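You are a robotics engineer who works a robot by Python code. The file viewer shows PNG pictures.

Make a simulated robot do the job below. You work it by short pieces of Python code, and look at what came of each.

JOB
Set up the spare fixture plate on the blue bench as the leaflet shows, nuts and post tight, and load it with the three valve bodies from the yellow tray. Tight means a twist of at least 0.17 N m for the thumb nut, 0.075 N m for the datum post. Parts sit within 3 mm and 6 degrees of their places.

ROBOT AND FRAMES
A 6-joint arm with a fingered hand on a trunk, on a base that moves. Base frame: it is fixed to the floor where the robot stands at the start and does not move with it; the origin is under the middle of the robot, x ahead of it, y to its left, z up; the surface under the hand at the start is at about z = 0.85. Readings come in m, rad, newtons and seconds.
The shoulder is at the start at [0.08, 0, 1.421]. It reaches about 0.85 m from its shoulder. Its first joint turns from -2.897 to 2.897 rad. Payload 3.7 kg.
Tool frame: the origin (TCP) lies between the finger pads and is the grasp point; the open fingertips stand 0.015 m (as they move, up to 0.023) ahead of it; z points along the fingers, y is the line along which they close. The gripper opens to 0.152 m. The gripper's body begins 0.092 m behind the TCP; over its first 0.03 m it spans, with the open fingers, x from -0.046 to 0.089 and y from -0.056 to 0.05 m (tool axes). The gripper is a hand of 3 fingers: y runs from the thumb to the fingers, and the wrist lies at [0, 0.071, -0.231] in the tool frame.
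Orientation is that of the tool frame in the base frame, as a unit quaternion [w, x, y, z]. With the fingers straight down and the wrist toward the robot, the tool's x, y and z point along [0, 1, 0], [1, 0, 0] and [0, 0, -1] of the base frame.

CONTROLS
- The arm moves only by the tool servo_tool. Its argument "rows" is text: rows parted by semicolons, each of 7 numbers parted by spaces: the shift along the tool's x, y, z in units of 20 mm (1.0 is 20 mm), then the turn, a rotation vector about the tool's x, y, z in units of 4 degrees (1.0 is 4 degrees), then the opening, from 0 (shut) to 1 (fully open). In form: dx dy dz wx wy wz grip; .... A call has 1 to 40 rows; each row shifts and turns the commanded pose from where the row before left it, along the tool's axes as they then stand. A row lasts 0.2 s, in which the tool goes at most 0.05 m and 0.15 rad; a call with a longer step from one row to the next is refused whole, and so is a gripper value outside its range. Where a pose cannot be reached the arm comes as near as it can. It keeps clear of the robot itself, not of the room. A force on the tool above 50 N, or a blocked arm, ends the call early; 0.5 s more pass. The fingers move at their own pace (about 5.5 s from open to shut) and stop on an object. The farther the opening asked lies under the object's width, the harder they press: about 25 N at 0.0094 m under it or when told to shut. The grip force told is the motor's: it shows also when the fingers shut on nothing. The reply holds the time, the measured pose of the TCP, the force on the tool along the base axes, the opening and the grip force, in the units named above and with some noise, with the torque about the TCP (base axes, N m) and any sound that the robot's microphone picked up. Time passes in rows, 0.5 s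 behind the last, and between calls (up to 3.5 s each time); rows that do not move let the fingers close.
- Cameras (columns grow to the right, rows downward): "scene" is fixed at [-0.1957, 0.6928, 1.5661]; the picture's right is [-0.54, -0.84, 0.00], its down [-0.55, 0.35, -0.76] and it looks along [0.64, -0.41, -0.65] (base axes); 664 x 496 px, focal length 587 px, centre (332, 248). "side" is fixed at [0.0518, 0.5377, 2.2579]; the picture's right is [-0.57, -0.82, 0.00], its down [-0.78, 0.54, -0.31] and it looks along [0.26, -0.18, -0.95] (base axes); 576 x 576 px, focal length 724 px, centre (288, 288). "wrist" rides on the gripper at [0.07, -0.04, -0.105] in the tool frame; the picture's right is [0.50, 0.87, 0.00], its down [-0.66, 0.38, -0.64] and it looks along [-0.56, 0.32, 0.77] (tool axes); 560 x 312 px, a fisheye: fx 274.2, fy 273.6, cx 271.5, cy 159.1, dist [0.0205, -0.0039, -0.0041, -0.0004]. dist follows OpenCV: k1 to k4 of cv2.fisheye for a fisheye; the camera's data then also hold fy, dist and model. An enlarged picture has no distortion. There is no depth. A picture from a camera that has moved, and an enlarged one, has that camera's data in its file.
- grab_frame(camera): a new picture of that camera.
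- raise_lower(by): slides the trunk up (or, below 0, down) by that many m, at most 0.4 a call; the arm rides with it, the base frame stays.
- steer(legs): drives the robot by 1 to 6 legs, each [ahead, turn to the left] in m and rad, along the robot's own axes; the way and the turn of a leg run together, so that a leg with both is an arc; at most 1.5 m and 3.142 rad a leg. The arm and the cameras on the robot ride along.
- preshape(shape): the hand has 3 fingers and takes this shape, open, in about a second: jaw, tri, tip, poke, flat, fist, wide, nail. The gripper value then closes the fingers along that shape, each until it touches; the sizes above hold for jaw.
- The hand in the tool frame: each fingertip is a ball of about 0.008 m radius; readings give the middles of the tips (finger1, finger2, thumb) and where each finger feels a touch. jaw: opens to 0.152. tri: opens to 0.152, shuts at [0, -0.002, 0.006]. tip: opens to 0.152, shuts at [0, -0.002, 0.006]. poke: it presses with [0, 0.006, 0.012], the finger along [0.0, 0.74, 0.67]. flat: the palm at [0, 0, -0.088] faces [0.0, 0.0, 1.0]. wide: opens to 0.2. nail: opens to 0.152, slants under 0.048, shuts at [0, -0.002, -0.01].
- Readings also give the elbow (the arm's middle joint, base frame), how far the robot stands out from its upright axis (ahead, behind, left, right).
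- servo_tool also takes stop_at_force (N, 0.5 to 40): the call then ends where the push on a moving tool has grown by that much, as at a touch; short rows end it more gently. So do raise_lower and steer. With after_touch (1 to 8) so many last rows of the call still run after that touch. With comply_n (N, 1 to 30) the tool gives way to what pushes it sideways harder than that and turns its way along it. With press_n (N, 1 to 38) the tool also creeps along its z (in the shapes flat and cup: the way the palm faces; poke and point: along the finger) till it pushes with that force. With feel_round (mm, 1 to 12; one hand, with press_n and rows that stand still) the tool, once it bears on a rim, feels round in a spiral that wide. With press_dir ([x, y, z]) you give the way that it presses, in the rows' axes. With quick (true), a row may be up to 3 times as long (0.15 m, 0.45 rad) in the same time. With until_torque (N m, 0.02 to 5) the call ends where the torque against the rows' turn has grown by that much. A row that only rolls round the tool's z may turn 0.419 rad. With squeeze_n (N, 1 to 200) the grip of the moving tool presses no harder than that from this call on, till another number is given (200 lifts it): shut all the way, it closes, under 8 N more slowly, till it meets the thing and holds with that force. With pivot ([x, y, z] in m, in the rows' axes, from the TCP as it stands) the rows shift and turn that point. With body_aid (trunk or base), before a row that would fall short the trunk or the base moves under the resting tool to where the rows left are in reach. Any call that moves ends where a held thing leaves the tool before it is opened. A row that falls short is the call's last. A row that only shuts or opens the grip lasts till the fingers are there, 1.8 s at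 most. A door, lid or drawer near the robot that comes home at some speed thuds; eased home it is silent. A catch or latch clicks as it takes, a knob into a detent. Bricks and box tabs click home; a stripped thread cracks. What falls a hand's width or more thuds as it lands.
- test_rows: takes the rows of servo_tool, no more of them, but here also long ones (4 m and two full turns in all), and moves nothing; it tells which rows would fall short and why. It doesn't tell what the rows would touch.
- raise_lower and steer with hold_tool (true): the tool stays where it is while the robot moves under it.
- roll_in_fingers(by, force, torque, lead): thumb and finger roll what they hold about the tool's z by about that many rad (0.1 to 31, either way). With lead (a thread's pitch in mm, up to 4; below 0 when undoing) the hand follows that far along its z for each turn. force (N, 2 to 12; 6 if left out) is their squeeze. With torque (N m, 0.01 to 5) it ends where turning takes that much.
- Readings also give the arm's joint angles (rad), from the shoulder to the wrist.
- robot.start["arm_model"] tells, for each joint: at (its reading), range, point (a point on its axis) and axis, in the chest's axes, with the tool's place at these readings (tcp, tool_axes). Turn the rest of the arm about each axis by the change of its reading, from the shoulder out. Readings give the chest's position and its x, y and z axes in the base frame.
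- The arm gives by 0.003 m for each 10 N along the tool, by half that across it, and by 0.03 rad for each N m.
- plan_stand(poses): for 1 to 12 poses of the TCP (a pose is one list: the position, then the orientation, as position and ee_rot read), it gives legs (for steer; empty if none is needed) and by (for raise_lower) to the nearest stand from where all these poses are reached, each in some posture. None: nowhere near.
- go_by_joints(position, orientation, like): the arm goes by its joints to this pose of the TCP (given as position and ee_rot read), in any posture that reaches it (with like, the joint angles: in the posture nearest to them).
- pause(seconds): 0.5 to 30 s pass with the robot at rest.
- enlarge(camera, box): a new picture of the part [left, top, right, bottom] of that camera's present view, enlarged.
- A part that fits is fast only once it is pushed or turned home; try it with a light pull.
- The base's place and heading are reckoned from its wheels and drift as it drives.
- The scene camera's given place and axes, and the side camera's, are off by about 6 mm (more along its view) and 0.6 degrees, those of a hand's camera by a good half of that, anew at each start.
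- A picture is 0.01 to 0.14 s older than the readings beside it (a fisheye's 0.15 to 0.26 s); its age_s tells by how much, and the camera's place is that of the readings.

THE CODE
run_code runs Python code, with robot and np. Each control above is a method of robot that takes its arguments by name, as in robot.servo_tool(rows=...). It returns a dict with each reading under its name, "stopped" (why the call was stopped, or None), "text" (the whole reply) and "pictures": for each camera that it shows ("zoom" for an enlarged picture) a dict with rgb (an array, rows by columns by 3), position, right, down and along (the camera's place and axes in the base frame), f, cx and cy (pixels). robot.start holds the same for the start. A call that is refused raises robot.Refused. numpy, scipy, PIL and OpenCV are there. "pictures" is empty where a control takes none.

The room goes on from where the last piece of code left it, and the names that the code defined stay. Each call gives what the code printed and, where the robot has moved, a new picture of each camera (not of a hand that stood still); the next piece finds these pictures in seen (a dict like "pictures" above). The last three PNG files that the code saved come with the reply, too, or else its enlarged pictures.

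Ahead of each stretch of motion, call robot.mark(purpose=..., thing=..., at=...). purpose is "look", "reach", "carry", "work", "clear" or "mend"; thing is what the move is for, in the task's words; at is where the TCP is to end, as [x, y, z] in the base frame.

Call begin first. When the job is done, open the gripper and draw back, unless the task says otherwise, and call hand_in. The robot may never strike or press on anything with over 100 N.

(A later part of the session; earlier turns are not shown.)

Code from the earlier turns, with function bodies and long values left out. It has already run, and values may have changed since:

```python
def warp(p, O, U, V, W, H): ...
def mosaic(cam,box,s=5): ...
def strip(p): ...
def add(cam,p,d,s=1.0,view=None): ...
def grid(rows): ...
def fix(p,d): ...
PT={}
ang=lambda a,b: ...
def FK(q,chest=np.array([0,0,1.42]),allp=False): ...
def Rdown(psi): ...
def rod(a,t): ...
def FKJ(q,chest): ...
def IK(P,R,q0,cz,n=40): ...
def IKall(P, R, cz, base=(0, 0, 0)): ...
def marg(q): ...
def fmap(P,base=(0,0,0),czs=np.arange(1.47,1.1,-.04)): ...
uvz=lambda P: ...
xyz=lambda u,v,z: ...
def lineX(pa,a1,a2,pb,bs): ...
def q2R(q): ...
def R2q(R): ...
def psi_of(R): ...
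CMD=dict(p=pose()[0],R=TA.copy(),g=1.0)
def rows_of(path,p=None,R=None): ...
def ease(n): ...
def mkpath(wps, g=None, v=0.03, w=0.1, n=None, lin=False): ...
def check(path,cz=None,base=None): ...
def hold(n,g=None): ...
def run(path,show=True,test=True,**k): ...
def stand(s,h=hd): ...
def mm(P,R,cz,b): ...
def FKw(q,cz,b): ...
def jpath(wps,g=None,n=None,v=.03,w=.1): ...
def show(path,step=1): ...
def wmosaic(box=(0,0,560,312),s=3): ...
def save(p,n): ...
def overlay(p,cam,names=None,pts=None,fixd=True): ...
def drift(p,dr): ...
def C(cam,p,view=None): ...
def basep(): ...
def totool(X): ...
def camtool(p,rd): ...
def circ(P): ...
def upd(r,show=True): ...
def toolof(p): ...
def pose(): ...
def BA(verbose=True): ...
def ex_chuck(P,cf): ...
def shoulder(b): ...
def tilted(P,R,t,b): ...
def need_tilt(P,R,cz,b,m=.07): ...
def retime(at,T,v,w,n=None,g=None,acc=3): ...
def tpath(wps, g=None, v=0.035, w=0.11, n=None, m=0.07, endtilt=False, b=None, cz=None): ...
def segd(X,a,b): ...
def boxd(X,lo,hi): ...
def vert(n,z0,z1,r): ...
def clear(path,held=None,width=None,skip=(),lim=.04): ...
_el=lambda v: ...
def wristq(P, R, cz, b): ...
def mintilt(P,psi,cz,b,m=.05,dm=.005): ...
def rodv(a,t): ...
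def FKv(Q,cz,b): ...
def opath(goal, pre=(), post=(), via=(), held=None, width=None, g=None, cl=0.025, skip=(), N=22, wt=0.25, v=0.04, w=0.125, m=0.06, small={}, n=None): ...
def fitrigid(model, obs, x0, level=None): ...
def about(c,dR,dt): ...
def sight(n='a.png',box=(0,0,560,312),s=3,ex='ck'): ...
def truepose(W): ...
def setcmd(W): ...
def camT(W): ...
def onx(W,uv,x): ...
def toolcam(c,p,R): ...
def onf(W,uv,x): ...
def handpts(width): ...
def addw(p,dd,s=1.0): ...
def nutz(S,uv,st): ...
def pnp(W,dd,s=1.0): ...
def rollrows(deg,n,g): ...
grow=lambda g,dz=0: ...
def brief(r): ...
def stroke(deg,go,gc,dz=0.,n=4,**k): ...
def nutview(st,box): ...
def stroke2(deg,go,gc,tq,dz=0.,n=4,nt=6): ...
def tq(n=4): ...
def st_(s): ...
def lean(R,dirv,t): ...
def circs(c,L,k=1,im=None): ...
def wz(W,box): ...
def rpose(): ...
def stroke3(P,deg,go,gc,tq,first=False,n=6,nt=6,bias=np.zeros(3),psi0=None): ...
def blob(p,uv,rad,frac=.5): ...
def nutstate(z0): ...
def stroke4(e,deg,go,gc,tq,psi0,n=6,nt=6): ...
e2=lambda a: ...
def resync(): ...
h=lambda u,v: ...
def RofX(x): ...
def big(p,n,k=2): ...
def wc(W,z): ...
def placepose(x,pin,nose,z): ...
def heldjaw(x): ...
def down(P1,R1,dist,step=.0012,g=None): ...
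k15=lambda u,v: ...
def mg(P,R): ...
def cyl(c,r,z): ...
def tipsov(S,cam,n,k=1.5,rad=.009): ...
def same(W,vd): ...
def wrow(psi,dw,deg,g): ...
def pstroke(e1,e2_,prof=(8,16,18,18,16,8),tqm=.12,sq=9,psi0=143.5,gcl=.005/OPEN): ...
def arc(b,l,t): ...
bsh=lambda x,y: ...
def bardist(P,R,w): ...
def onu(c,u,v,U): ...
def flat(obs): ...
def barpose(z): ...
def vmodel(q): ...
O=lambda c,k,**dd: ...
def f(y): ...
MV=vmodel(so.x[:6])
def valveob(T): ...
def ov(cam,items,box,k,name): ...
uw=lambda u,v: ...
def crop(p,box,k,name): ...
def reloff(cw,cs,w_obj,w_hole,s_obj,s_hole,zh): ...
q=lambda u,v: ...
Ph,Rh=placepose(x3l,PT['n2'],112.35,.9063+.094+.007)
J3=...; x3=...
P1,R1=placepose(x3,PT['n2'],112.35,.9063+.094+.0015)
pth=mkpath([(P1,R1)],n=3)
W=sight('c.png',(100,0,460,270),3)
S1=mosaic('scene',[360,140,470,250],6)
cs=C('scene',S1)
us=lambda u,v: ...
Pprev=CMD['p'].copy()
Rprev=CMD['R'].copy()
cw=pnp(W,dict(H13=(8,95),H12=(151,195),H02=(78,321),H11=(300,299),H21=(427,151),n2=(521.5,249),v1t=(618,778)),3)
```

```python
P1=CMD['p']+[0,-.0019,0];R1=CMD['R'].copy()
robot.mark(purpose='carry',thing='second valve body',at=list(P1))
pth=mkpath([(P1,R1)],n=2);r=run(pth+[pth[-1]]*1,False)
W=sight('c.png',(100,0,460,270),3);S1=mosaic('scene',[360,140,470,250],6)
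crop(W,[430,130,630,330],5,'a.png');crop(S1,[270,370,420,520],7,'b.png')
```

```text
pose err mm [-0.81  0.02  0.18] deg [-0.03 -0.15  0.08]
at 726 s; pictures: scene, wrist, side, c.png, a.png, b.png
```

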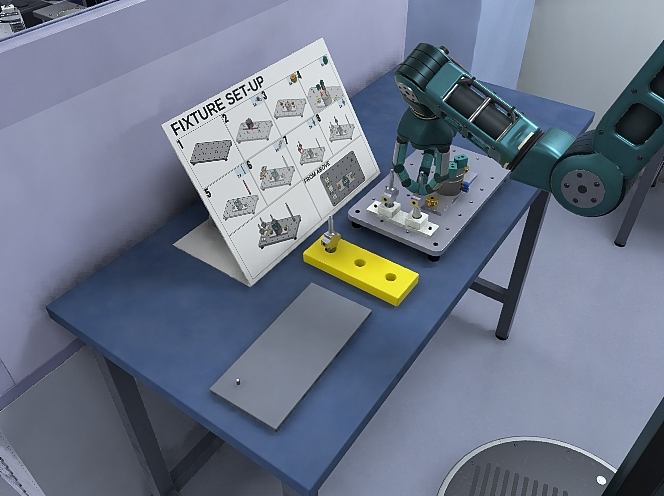

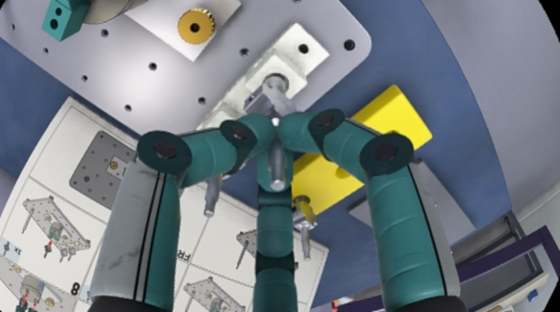

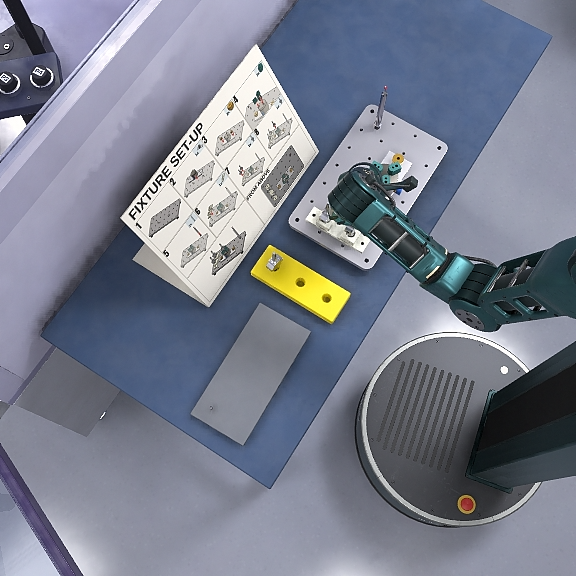

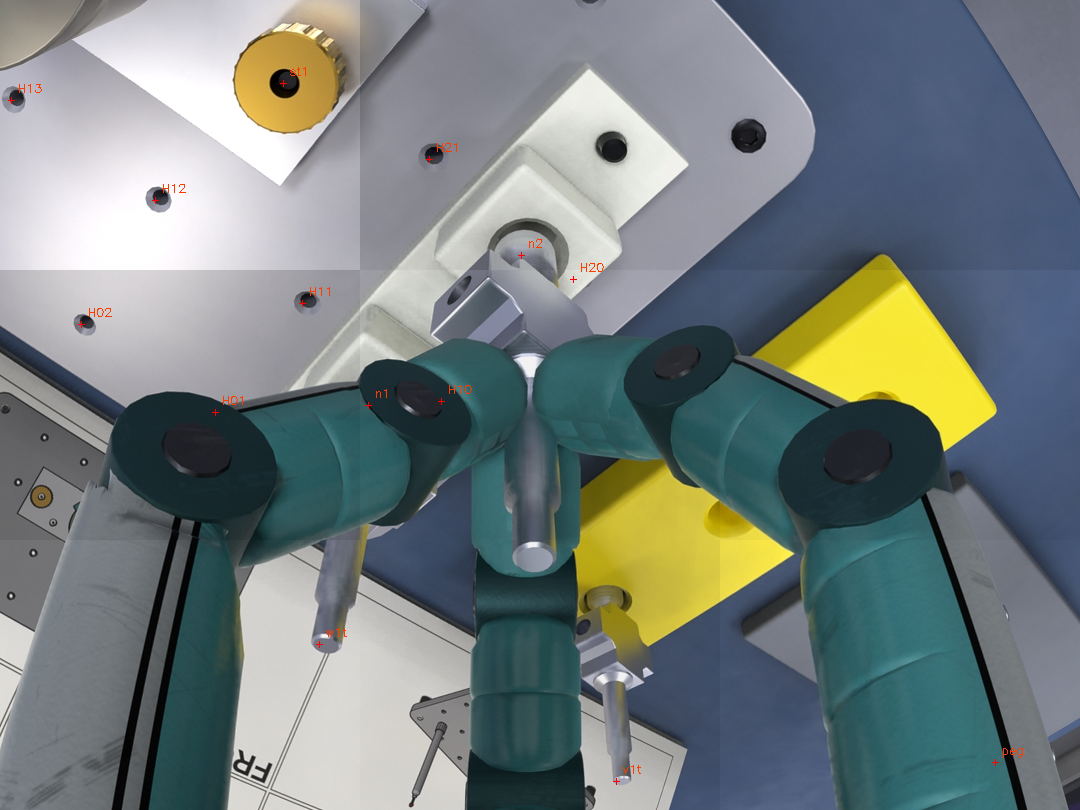

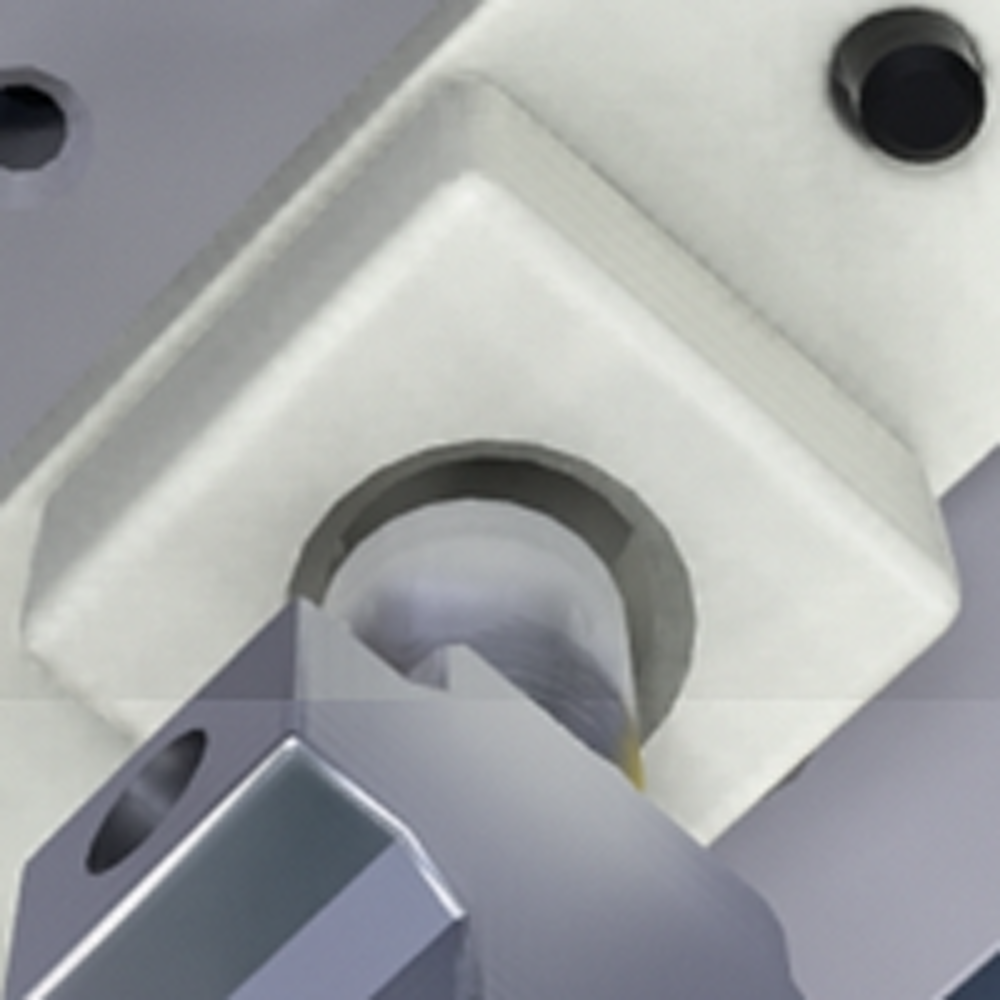

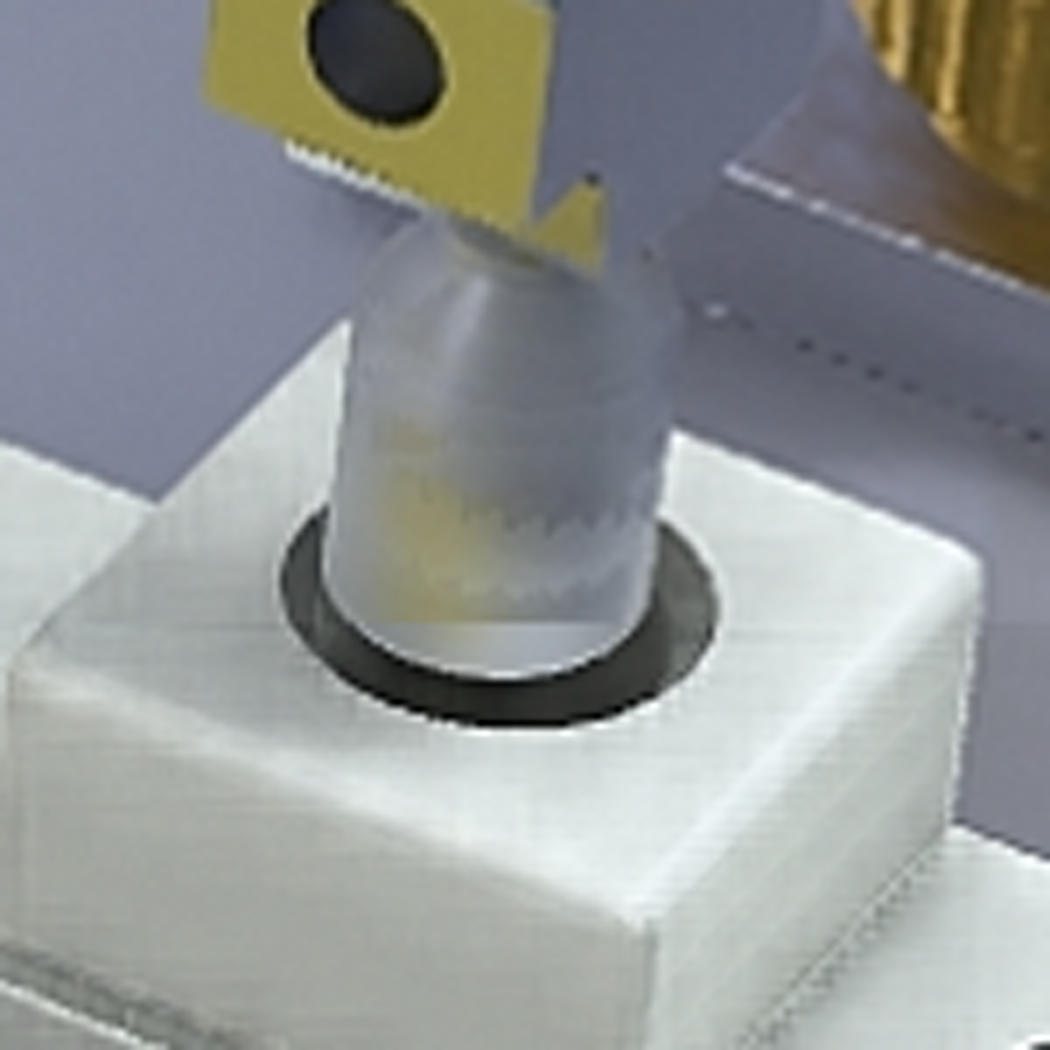

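```python
cs=C('scene',S1)
cw=pnp(W,dict(H13=(14,99),H12=(158,199),H02=(84,324),H11=(306,302),H21=(433,156),n2=(528,254),v1t=(622,779)),3)
d=reloff(cw,cs,uw(478,637),uw(490,621),us(490,586),us(500,598),.9063)
assert np.linalg.norm(d[:2])<.0012
P1=CMD['p']-np.r_[d[:2],0];R1=CMD['R'].copy()
robot.mark(purpose='carry',thing='second valve body',at=list(P1-[0,0,.017]))
r=run([(P1,R1,0.)]+down(P1,R1,.020,.0014),stop_at_force=3)
print(pose()[0],P1)
W=sight('c.png',(100,0,460,270),3);S1=mosaic('scene',[360,140,470,250],6);big(S1,'a.png',2)
```

```text
pnp max res 1.6 vd [-0.0008  0.0002  0.0004 -0.0013 -0.0021  0.0018] tool [0.4419 0.1119 0.975 ] psi 124.64 z [ 0.0053  0.0154 -0.9999]
offset mm [0.64 0.24 0.43] [0.0001, 0.0001]
t: 727.6
position: [0.4378, 0.1169, 0.9735]
wrist_force: [0.6, 0.1, 1.1]
torque: [0.02, -0.01, -0.03]
grip_width: 0.0055
grip_force: 11.8
shape: tip
fingertips: [[0.0098, 0.0057, 0.0049], [-0.0076, 0.0041, 0.0053], [-0.0002, -0.009, 0.0051]]
touch: [[0.0043, 0.0031, 0.0052], [-0.0029, 0.0015, 0.0058], [-0.0001, -0.0038, 0.0051]]
joint angles: [0.26, 0.173, 0.0, 1.758, -0.663, -1.682, -1.986]
joints allow a turn about the tool's z of: [0.524, -0.873]
trunk travel left (down, up): [-0.837, 0.003]
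stopped in row 6: the force on the tool changed by as much as was asked; the commanded pose now lies on the row's line, as far along as the tool got
pose err mm [-0.42 -1.01 18.83] deg [-0.09  0.17  0.2 ]
STOPPED stopped in row 6: the force on the tool changed by as much as was asked; the commanded pose now lies on the row's line, as far along as the tool got
[0.4408 0.1107 0.9738] [0.4412 0.1117 0.975 ]
at 728 s; pictures: scene, wrist, side, c.png, a.png
```

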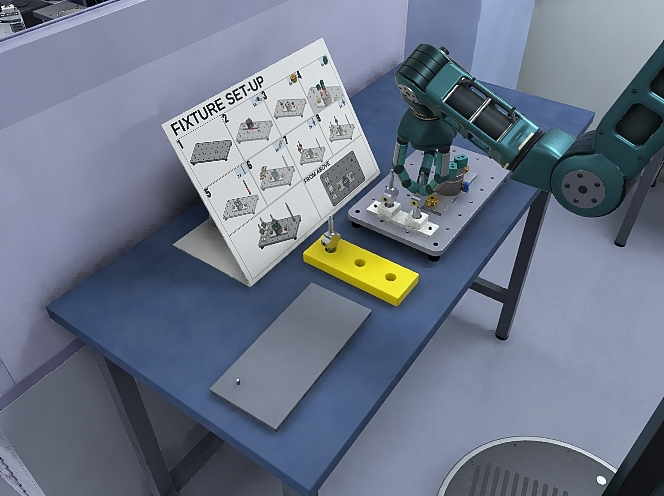

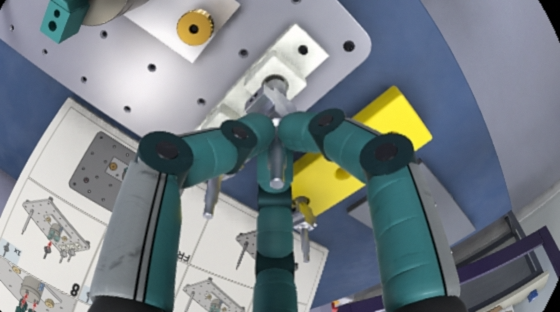

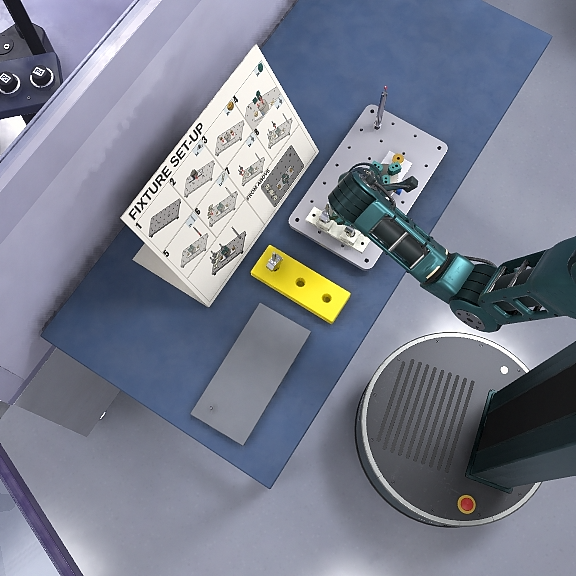

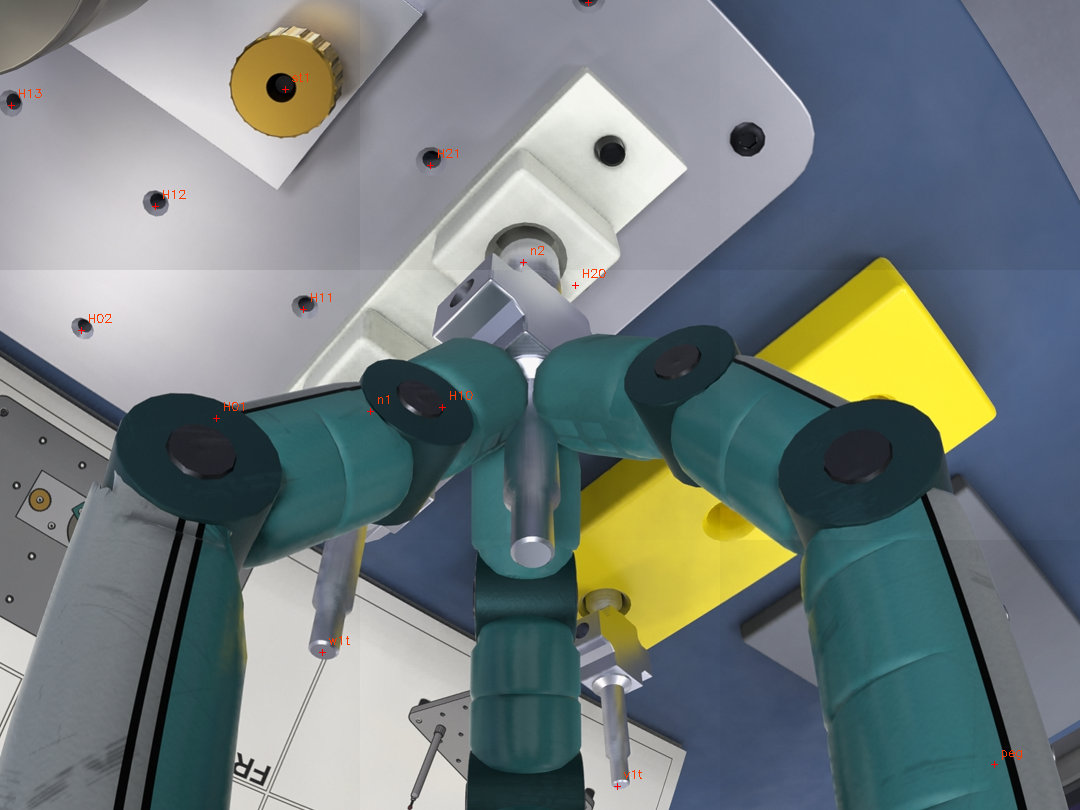

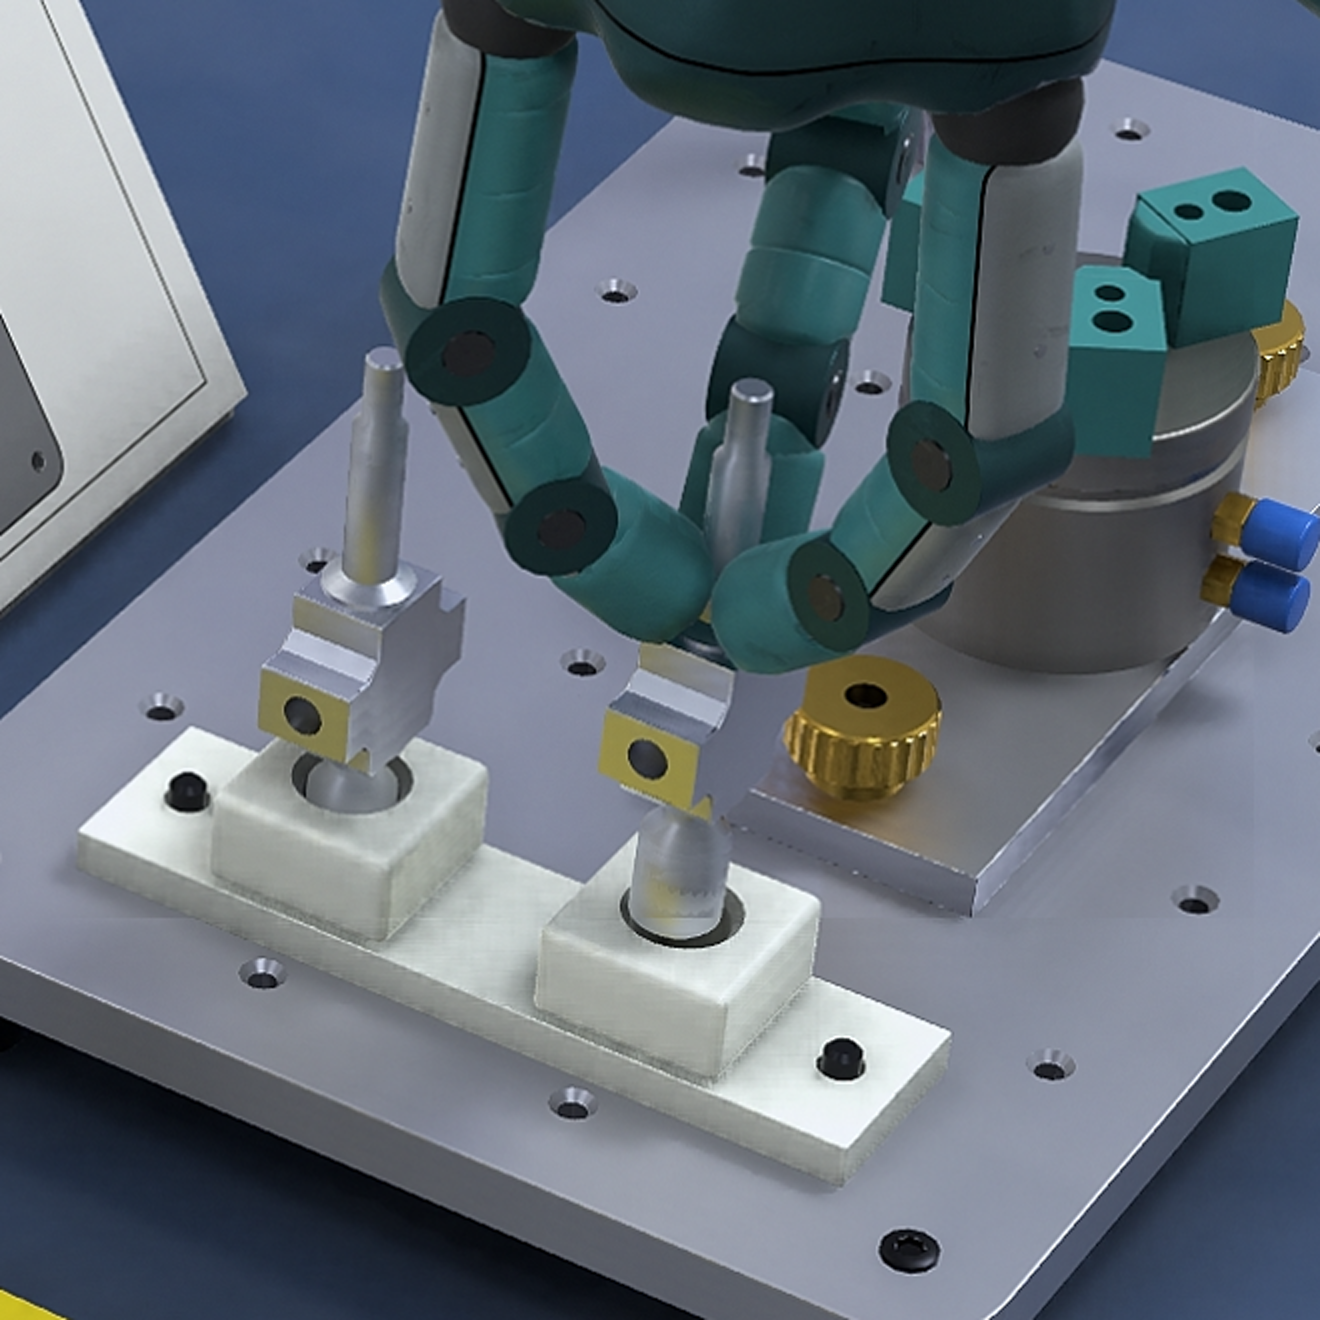

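```python
crop(W,[430,140,630,340],5,'a.png');crop(S1,[270,370,420,520],7,'b.png')
```

```text
at 728 s; pictures: a.png, b.png
```

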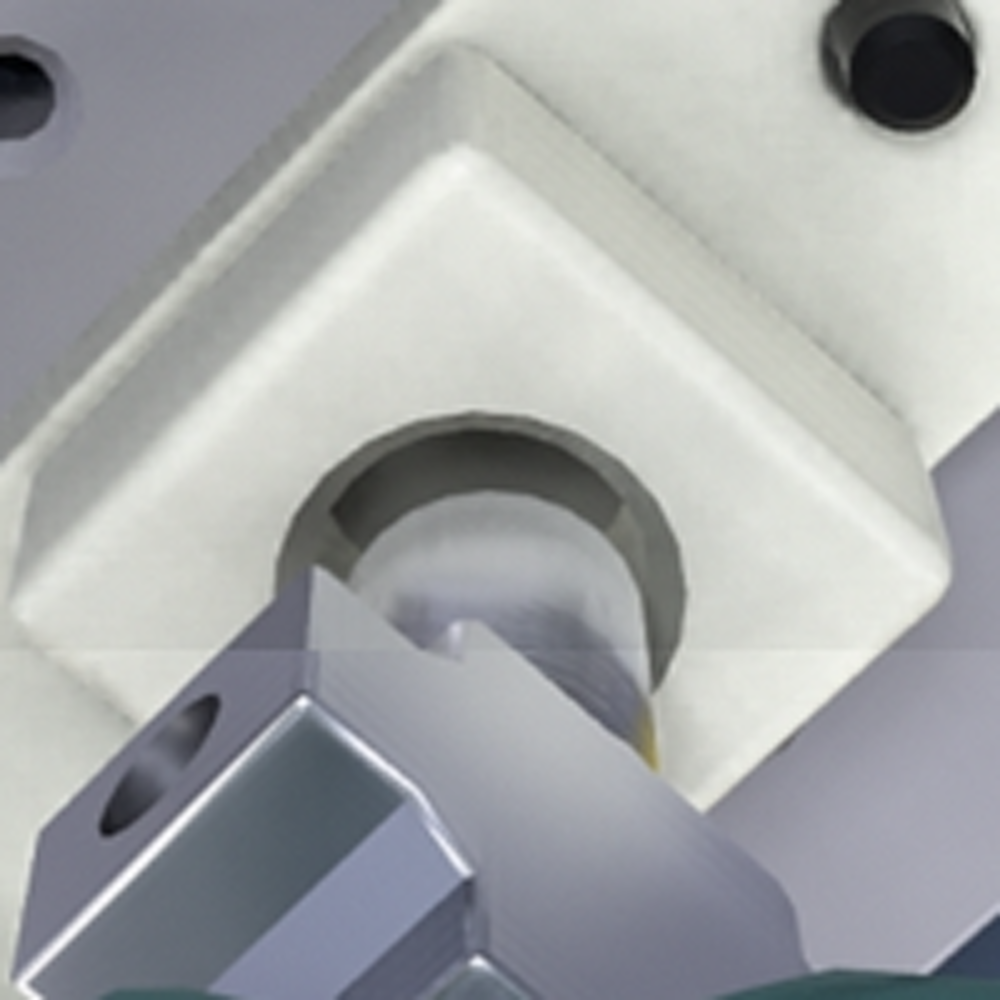

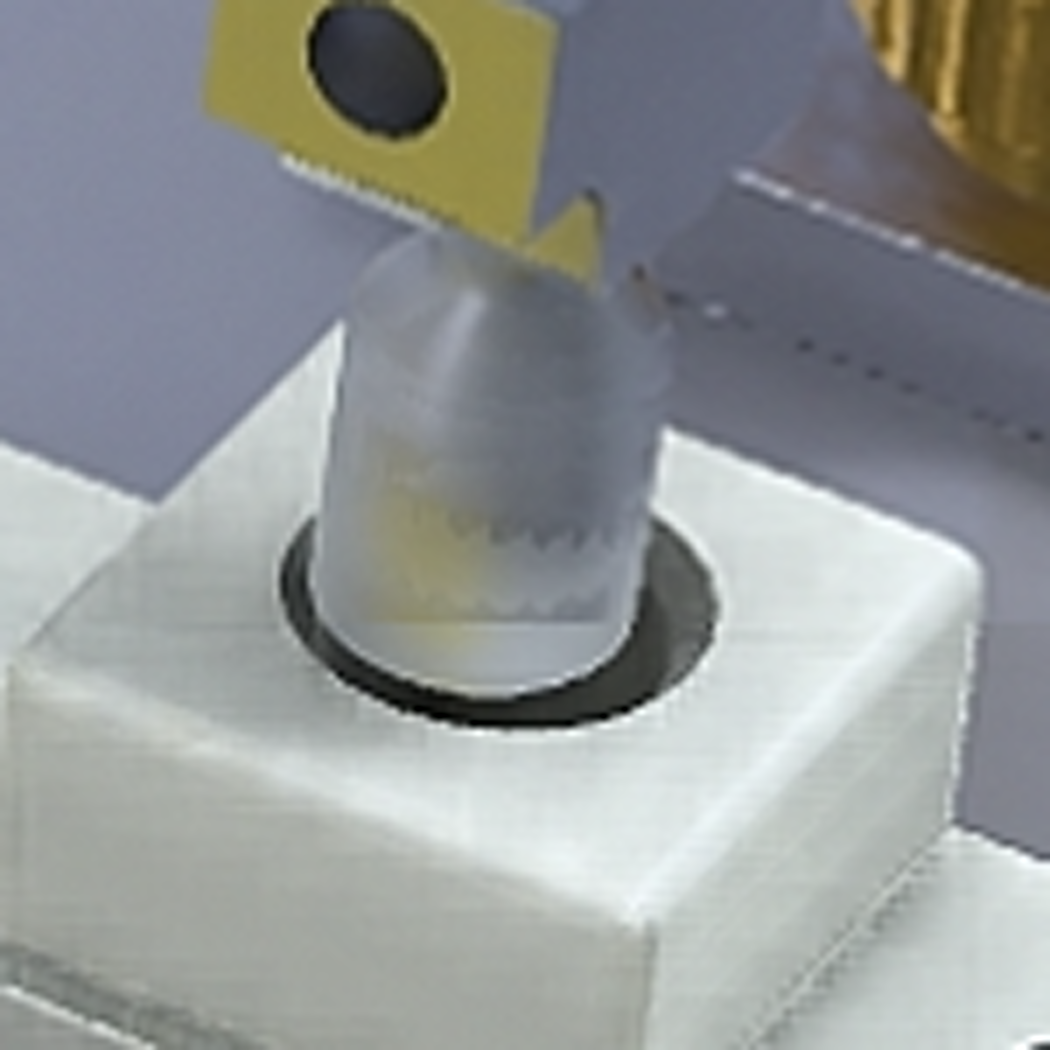

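```python
cs=C('scene',S1);uw=lambda u,v:np.array([430+u/5,140+v/5])
cw=pnp(W,dict(H13=(11,103),H12=(156,203),H02=(82,328),H11=(304,306),H21=(430,160),n2=(526.6,258.6),v1t=(621,783)),3)
d=reloff(cw,cs,uw(496,628),uw(483,593),us(474,602),us(500,598),.9063)
x3,J3=fitrigid(MV,O(cw,1,tip=(532,552),om=uw(161,766),amp=uw(305,700),amm=uw(15,985),bmp=uw(313,565),tmp=uw(478,958))+O(cs,2,tip=(752,390),op=(647,758),apm=(604,709),app=(699,745),bpm=(598,771),bpp=(692,809))+[(cw,'bot',uw(496,628)),(cs,'bot',us(474,602))],x3)
print(J3['tip'],J3['bot']-PT['n2'],CMD['p']-P1)
S2=mosaic('side',[320,195,380,255],6);big(S2,'b.png',3)
```

```text
pnp max res 1.6 vd [-0.0002  0.0005  0.0004 -0.002  -0.001   0.0023] tool [0.4415 0.1114 0.974 ] psi 124.70 z [ 0.0025  0.0161 -0.9999]
offset mm [0.02 1.59 0.51] [0.0001, 0.0001]
fit res [ 0.3  0.8  0.7  0.8 -0.6 -0.4 -0.3 -0.7 -0.   0.  -0.2  0.4  0.6 -0.3
  0.6  0.1  1.5 -1.2  0.2 -0.  -0.1  0.1 -1.2  0.4 -0.4 -1.1 -1.3  1.9] tilt [ 2.03 -0.22] yaw 111.75
[0.4402 0.1108 1.0004] [-0.0001  0.0017  0.0002] [ 0.0002 -0.0003 -0.001 ]
at 728 s; pictures: b.png
```

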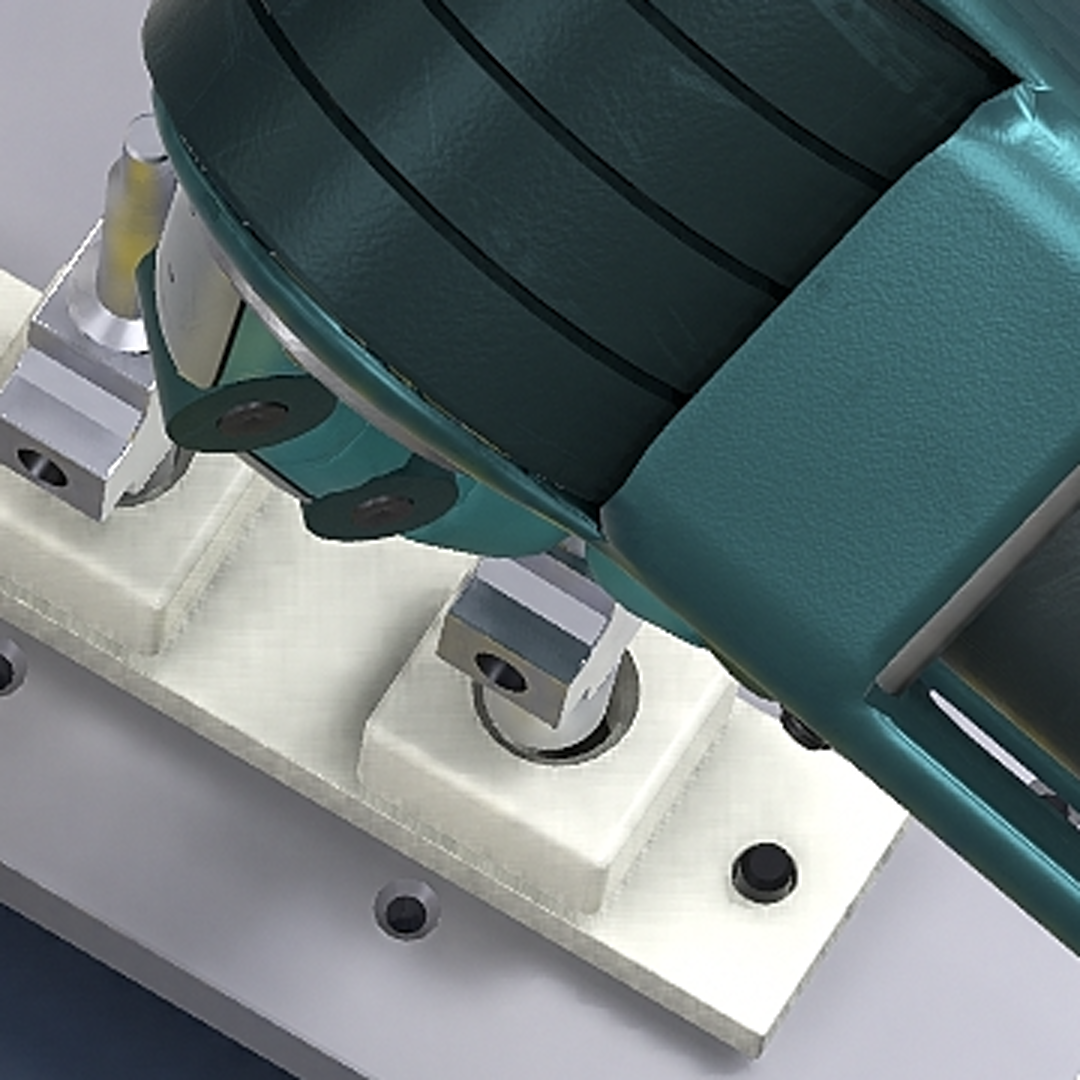

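```python
P1,R1=placepose(x3,PT['n2'],112.35,.9063+.094+.0010);print(P1-CMD['p'],R1[:,2])
robot.mark(purpose='mend',thing='second valve body',at=list(P1))
pth=[(CMD['p']+[0,0,.001],CMD['R'].copy(),0.)];sv=dict(CMD);CMD['p']=pth[0][0];pth+=mkpath([(P1,R1)],n=3);CMD.update(sv)
r=run(pth+[pth[-1]]*1)
W=sight('c.png',(100,0,460,270),3);S1=mosaic('scene',[360,140,470,250],6)
crop(W,[430,140,630,340],5,'a.png');crop(S1,[270,370,420,520],7,'b.png')
```

```text
[0.0004 0.0007 0.0009] [-0.0013 -0.0195 -0.9998]
t: 729.1
position: [0.4378, 0.1169, 0.9736]
wrist_force: [0.9, -0.4, -0.4]
torque: [0.01, -0.01, 0.0]
grip_width: 0.0059
grip_force: 12.5
shape: tip
fingertips: [[0.0098, 0.0057, 0.0049], [-0.0076, 0.0041, 0.0053], [-0.0002, -0.009, 0.0051]]
touch: [[0.0044, 0.0029, 0.0055], [-0.0025, 0.0019, 0.0046], [0.0005, -0.0035, 0.0048]]
joint angles: [0.244, 0.183, 0.0, 1.738, -0.689, -1.689, -1.995]
joints allow a turn about the tool's z of: [0.524, -0.873]
trunk travel left (down, up): [-0.837, 0.003]
pose err mm [-1.13 -1.5  -0.24] deg [0.3  0.32 0.02]
at 729 s; pictures: scene, wrist, side, c.png, a.png, b.png
```

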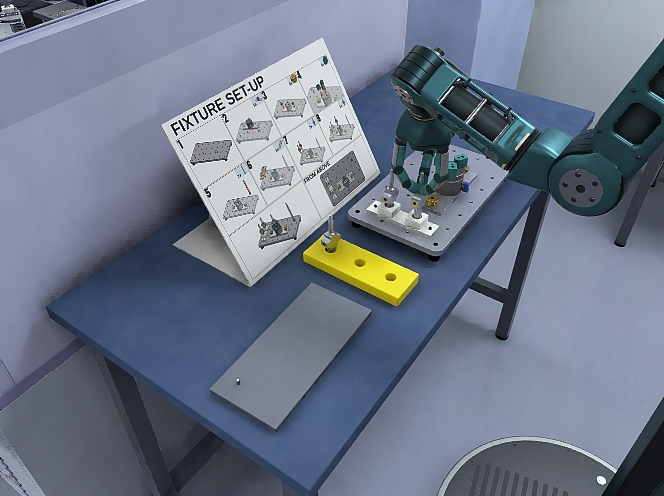

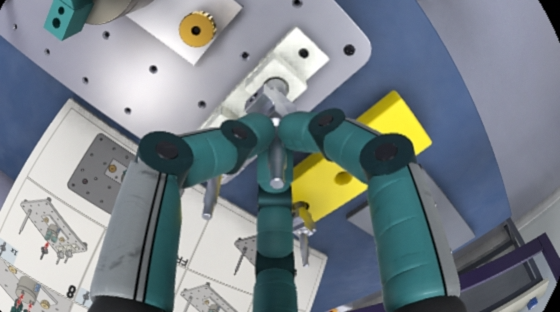

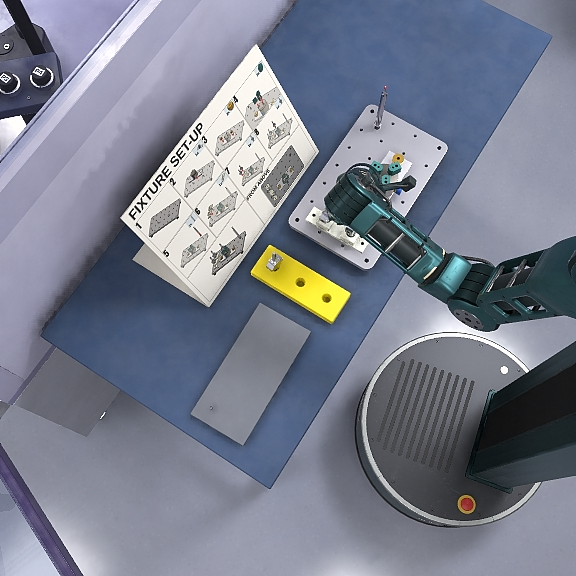

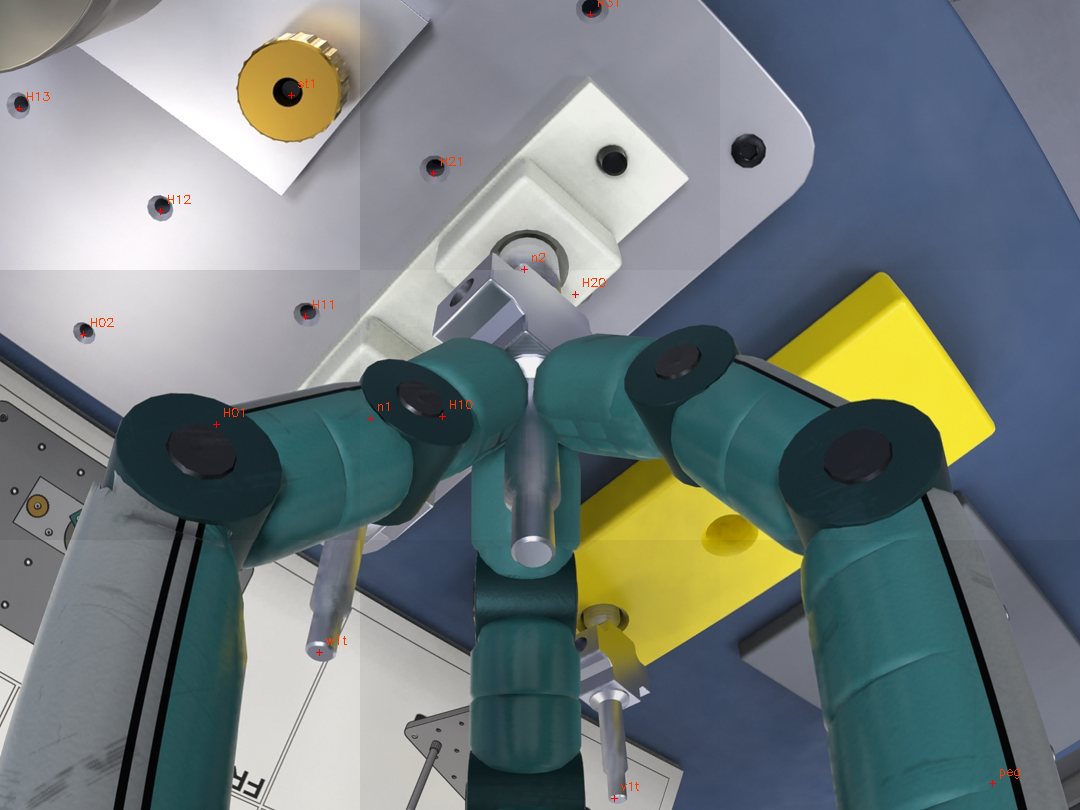

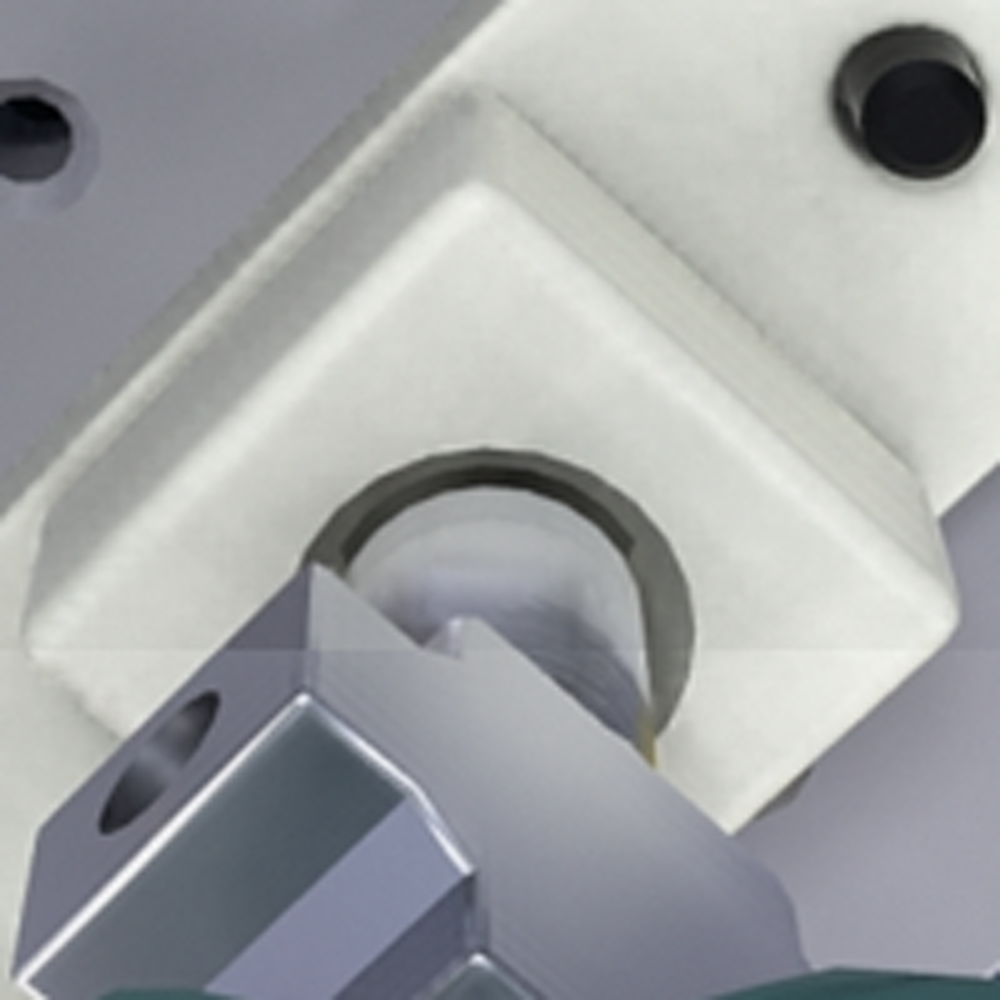

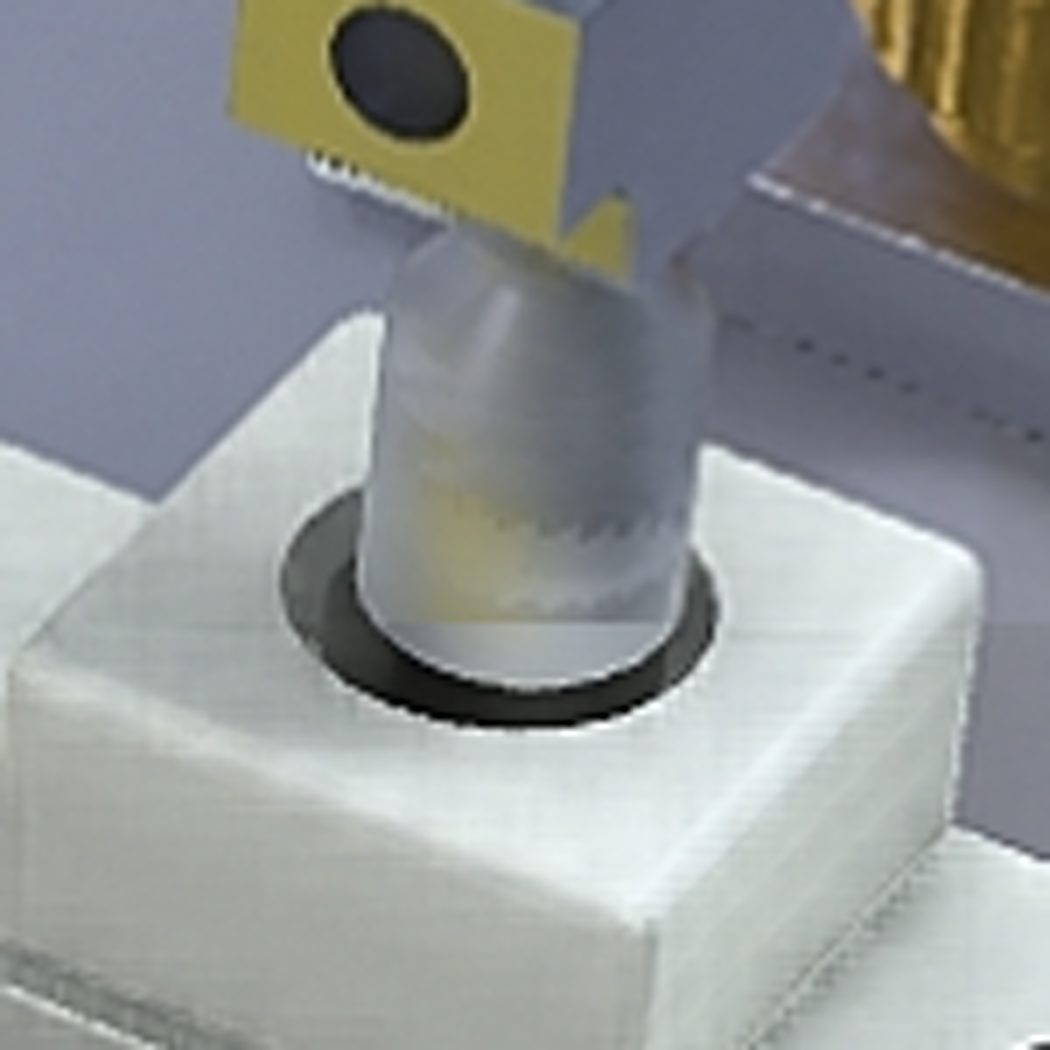

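```python
cs=C('scene',S1)
cw=pnp(W,dict(H13=(18,105),H12=(160,208),H02=(83,333),H11=(306,314),H21=(434,169),n2=(528,266),v1t=(618,797)),3)
d=reloff(cw,cs,uw(495,625),uw(490,631),us(521,597),us(500,598),.9063)
W=sight('c.png',(100,0,460,270),3);S1=mosaic('scene',[360,140,470,250],6)
crop(W,[430,140,630,340],5,'a.png');crop(S1,[270,370,420,520],7,'b.png')
S2=mosaic('side',[335,215,365,245],6);big(S2,'c.png',5)
b=basep()
q0=IKall(CMD['p'],CMD['R'],1.477,b)[0]
for dv in([0,0,-.001],[.001,0,0],[0,.001,0]):print(dv,((IKall(CMD['p']+dv,CMD['R'],1.477,b)[0]-q0)*1000).round(2))
```

```text
pnp max res 1.5 vd [-0.0004  0.0004  0.0009 -0.0017 -0.0004  0.002 ] tool [0.4416 0.1113 0.9743] psi 125.22 z [-0.007  -0.0124 -0.9999]
offset mm [-0.56 -0.46  0.36] [0.0002, 0.0002]
[0, 0, -0.001] [ 0.   -0.62 -3.02  0.27  2.82  2.32]
[0.001, 0, 0] [ 0.99  2.67 -3.69  0.33  1.38 -0.07]
[0, 0.001, 0] [-2.62  1.01 -1.4  -0.64 -1.27  2.17]
at 729 s; pictures: a.png, b.png, c.png
```

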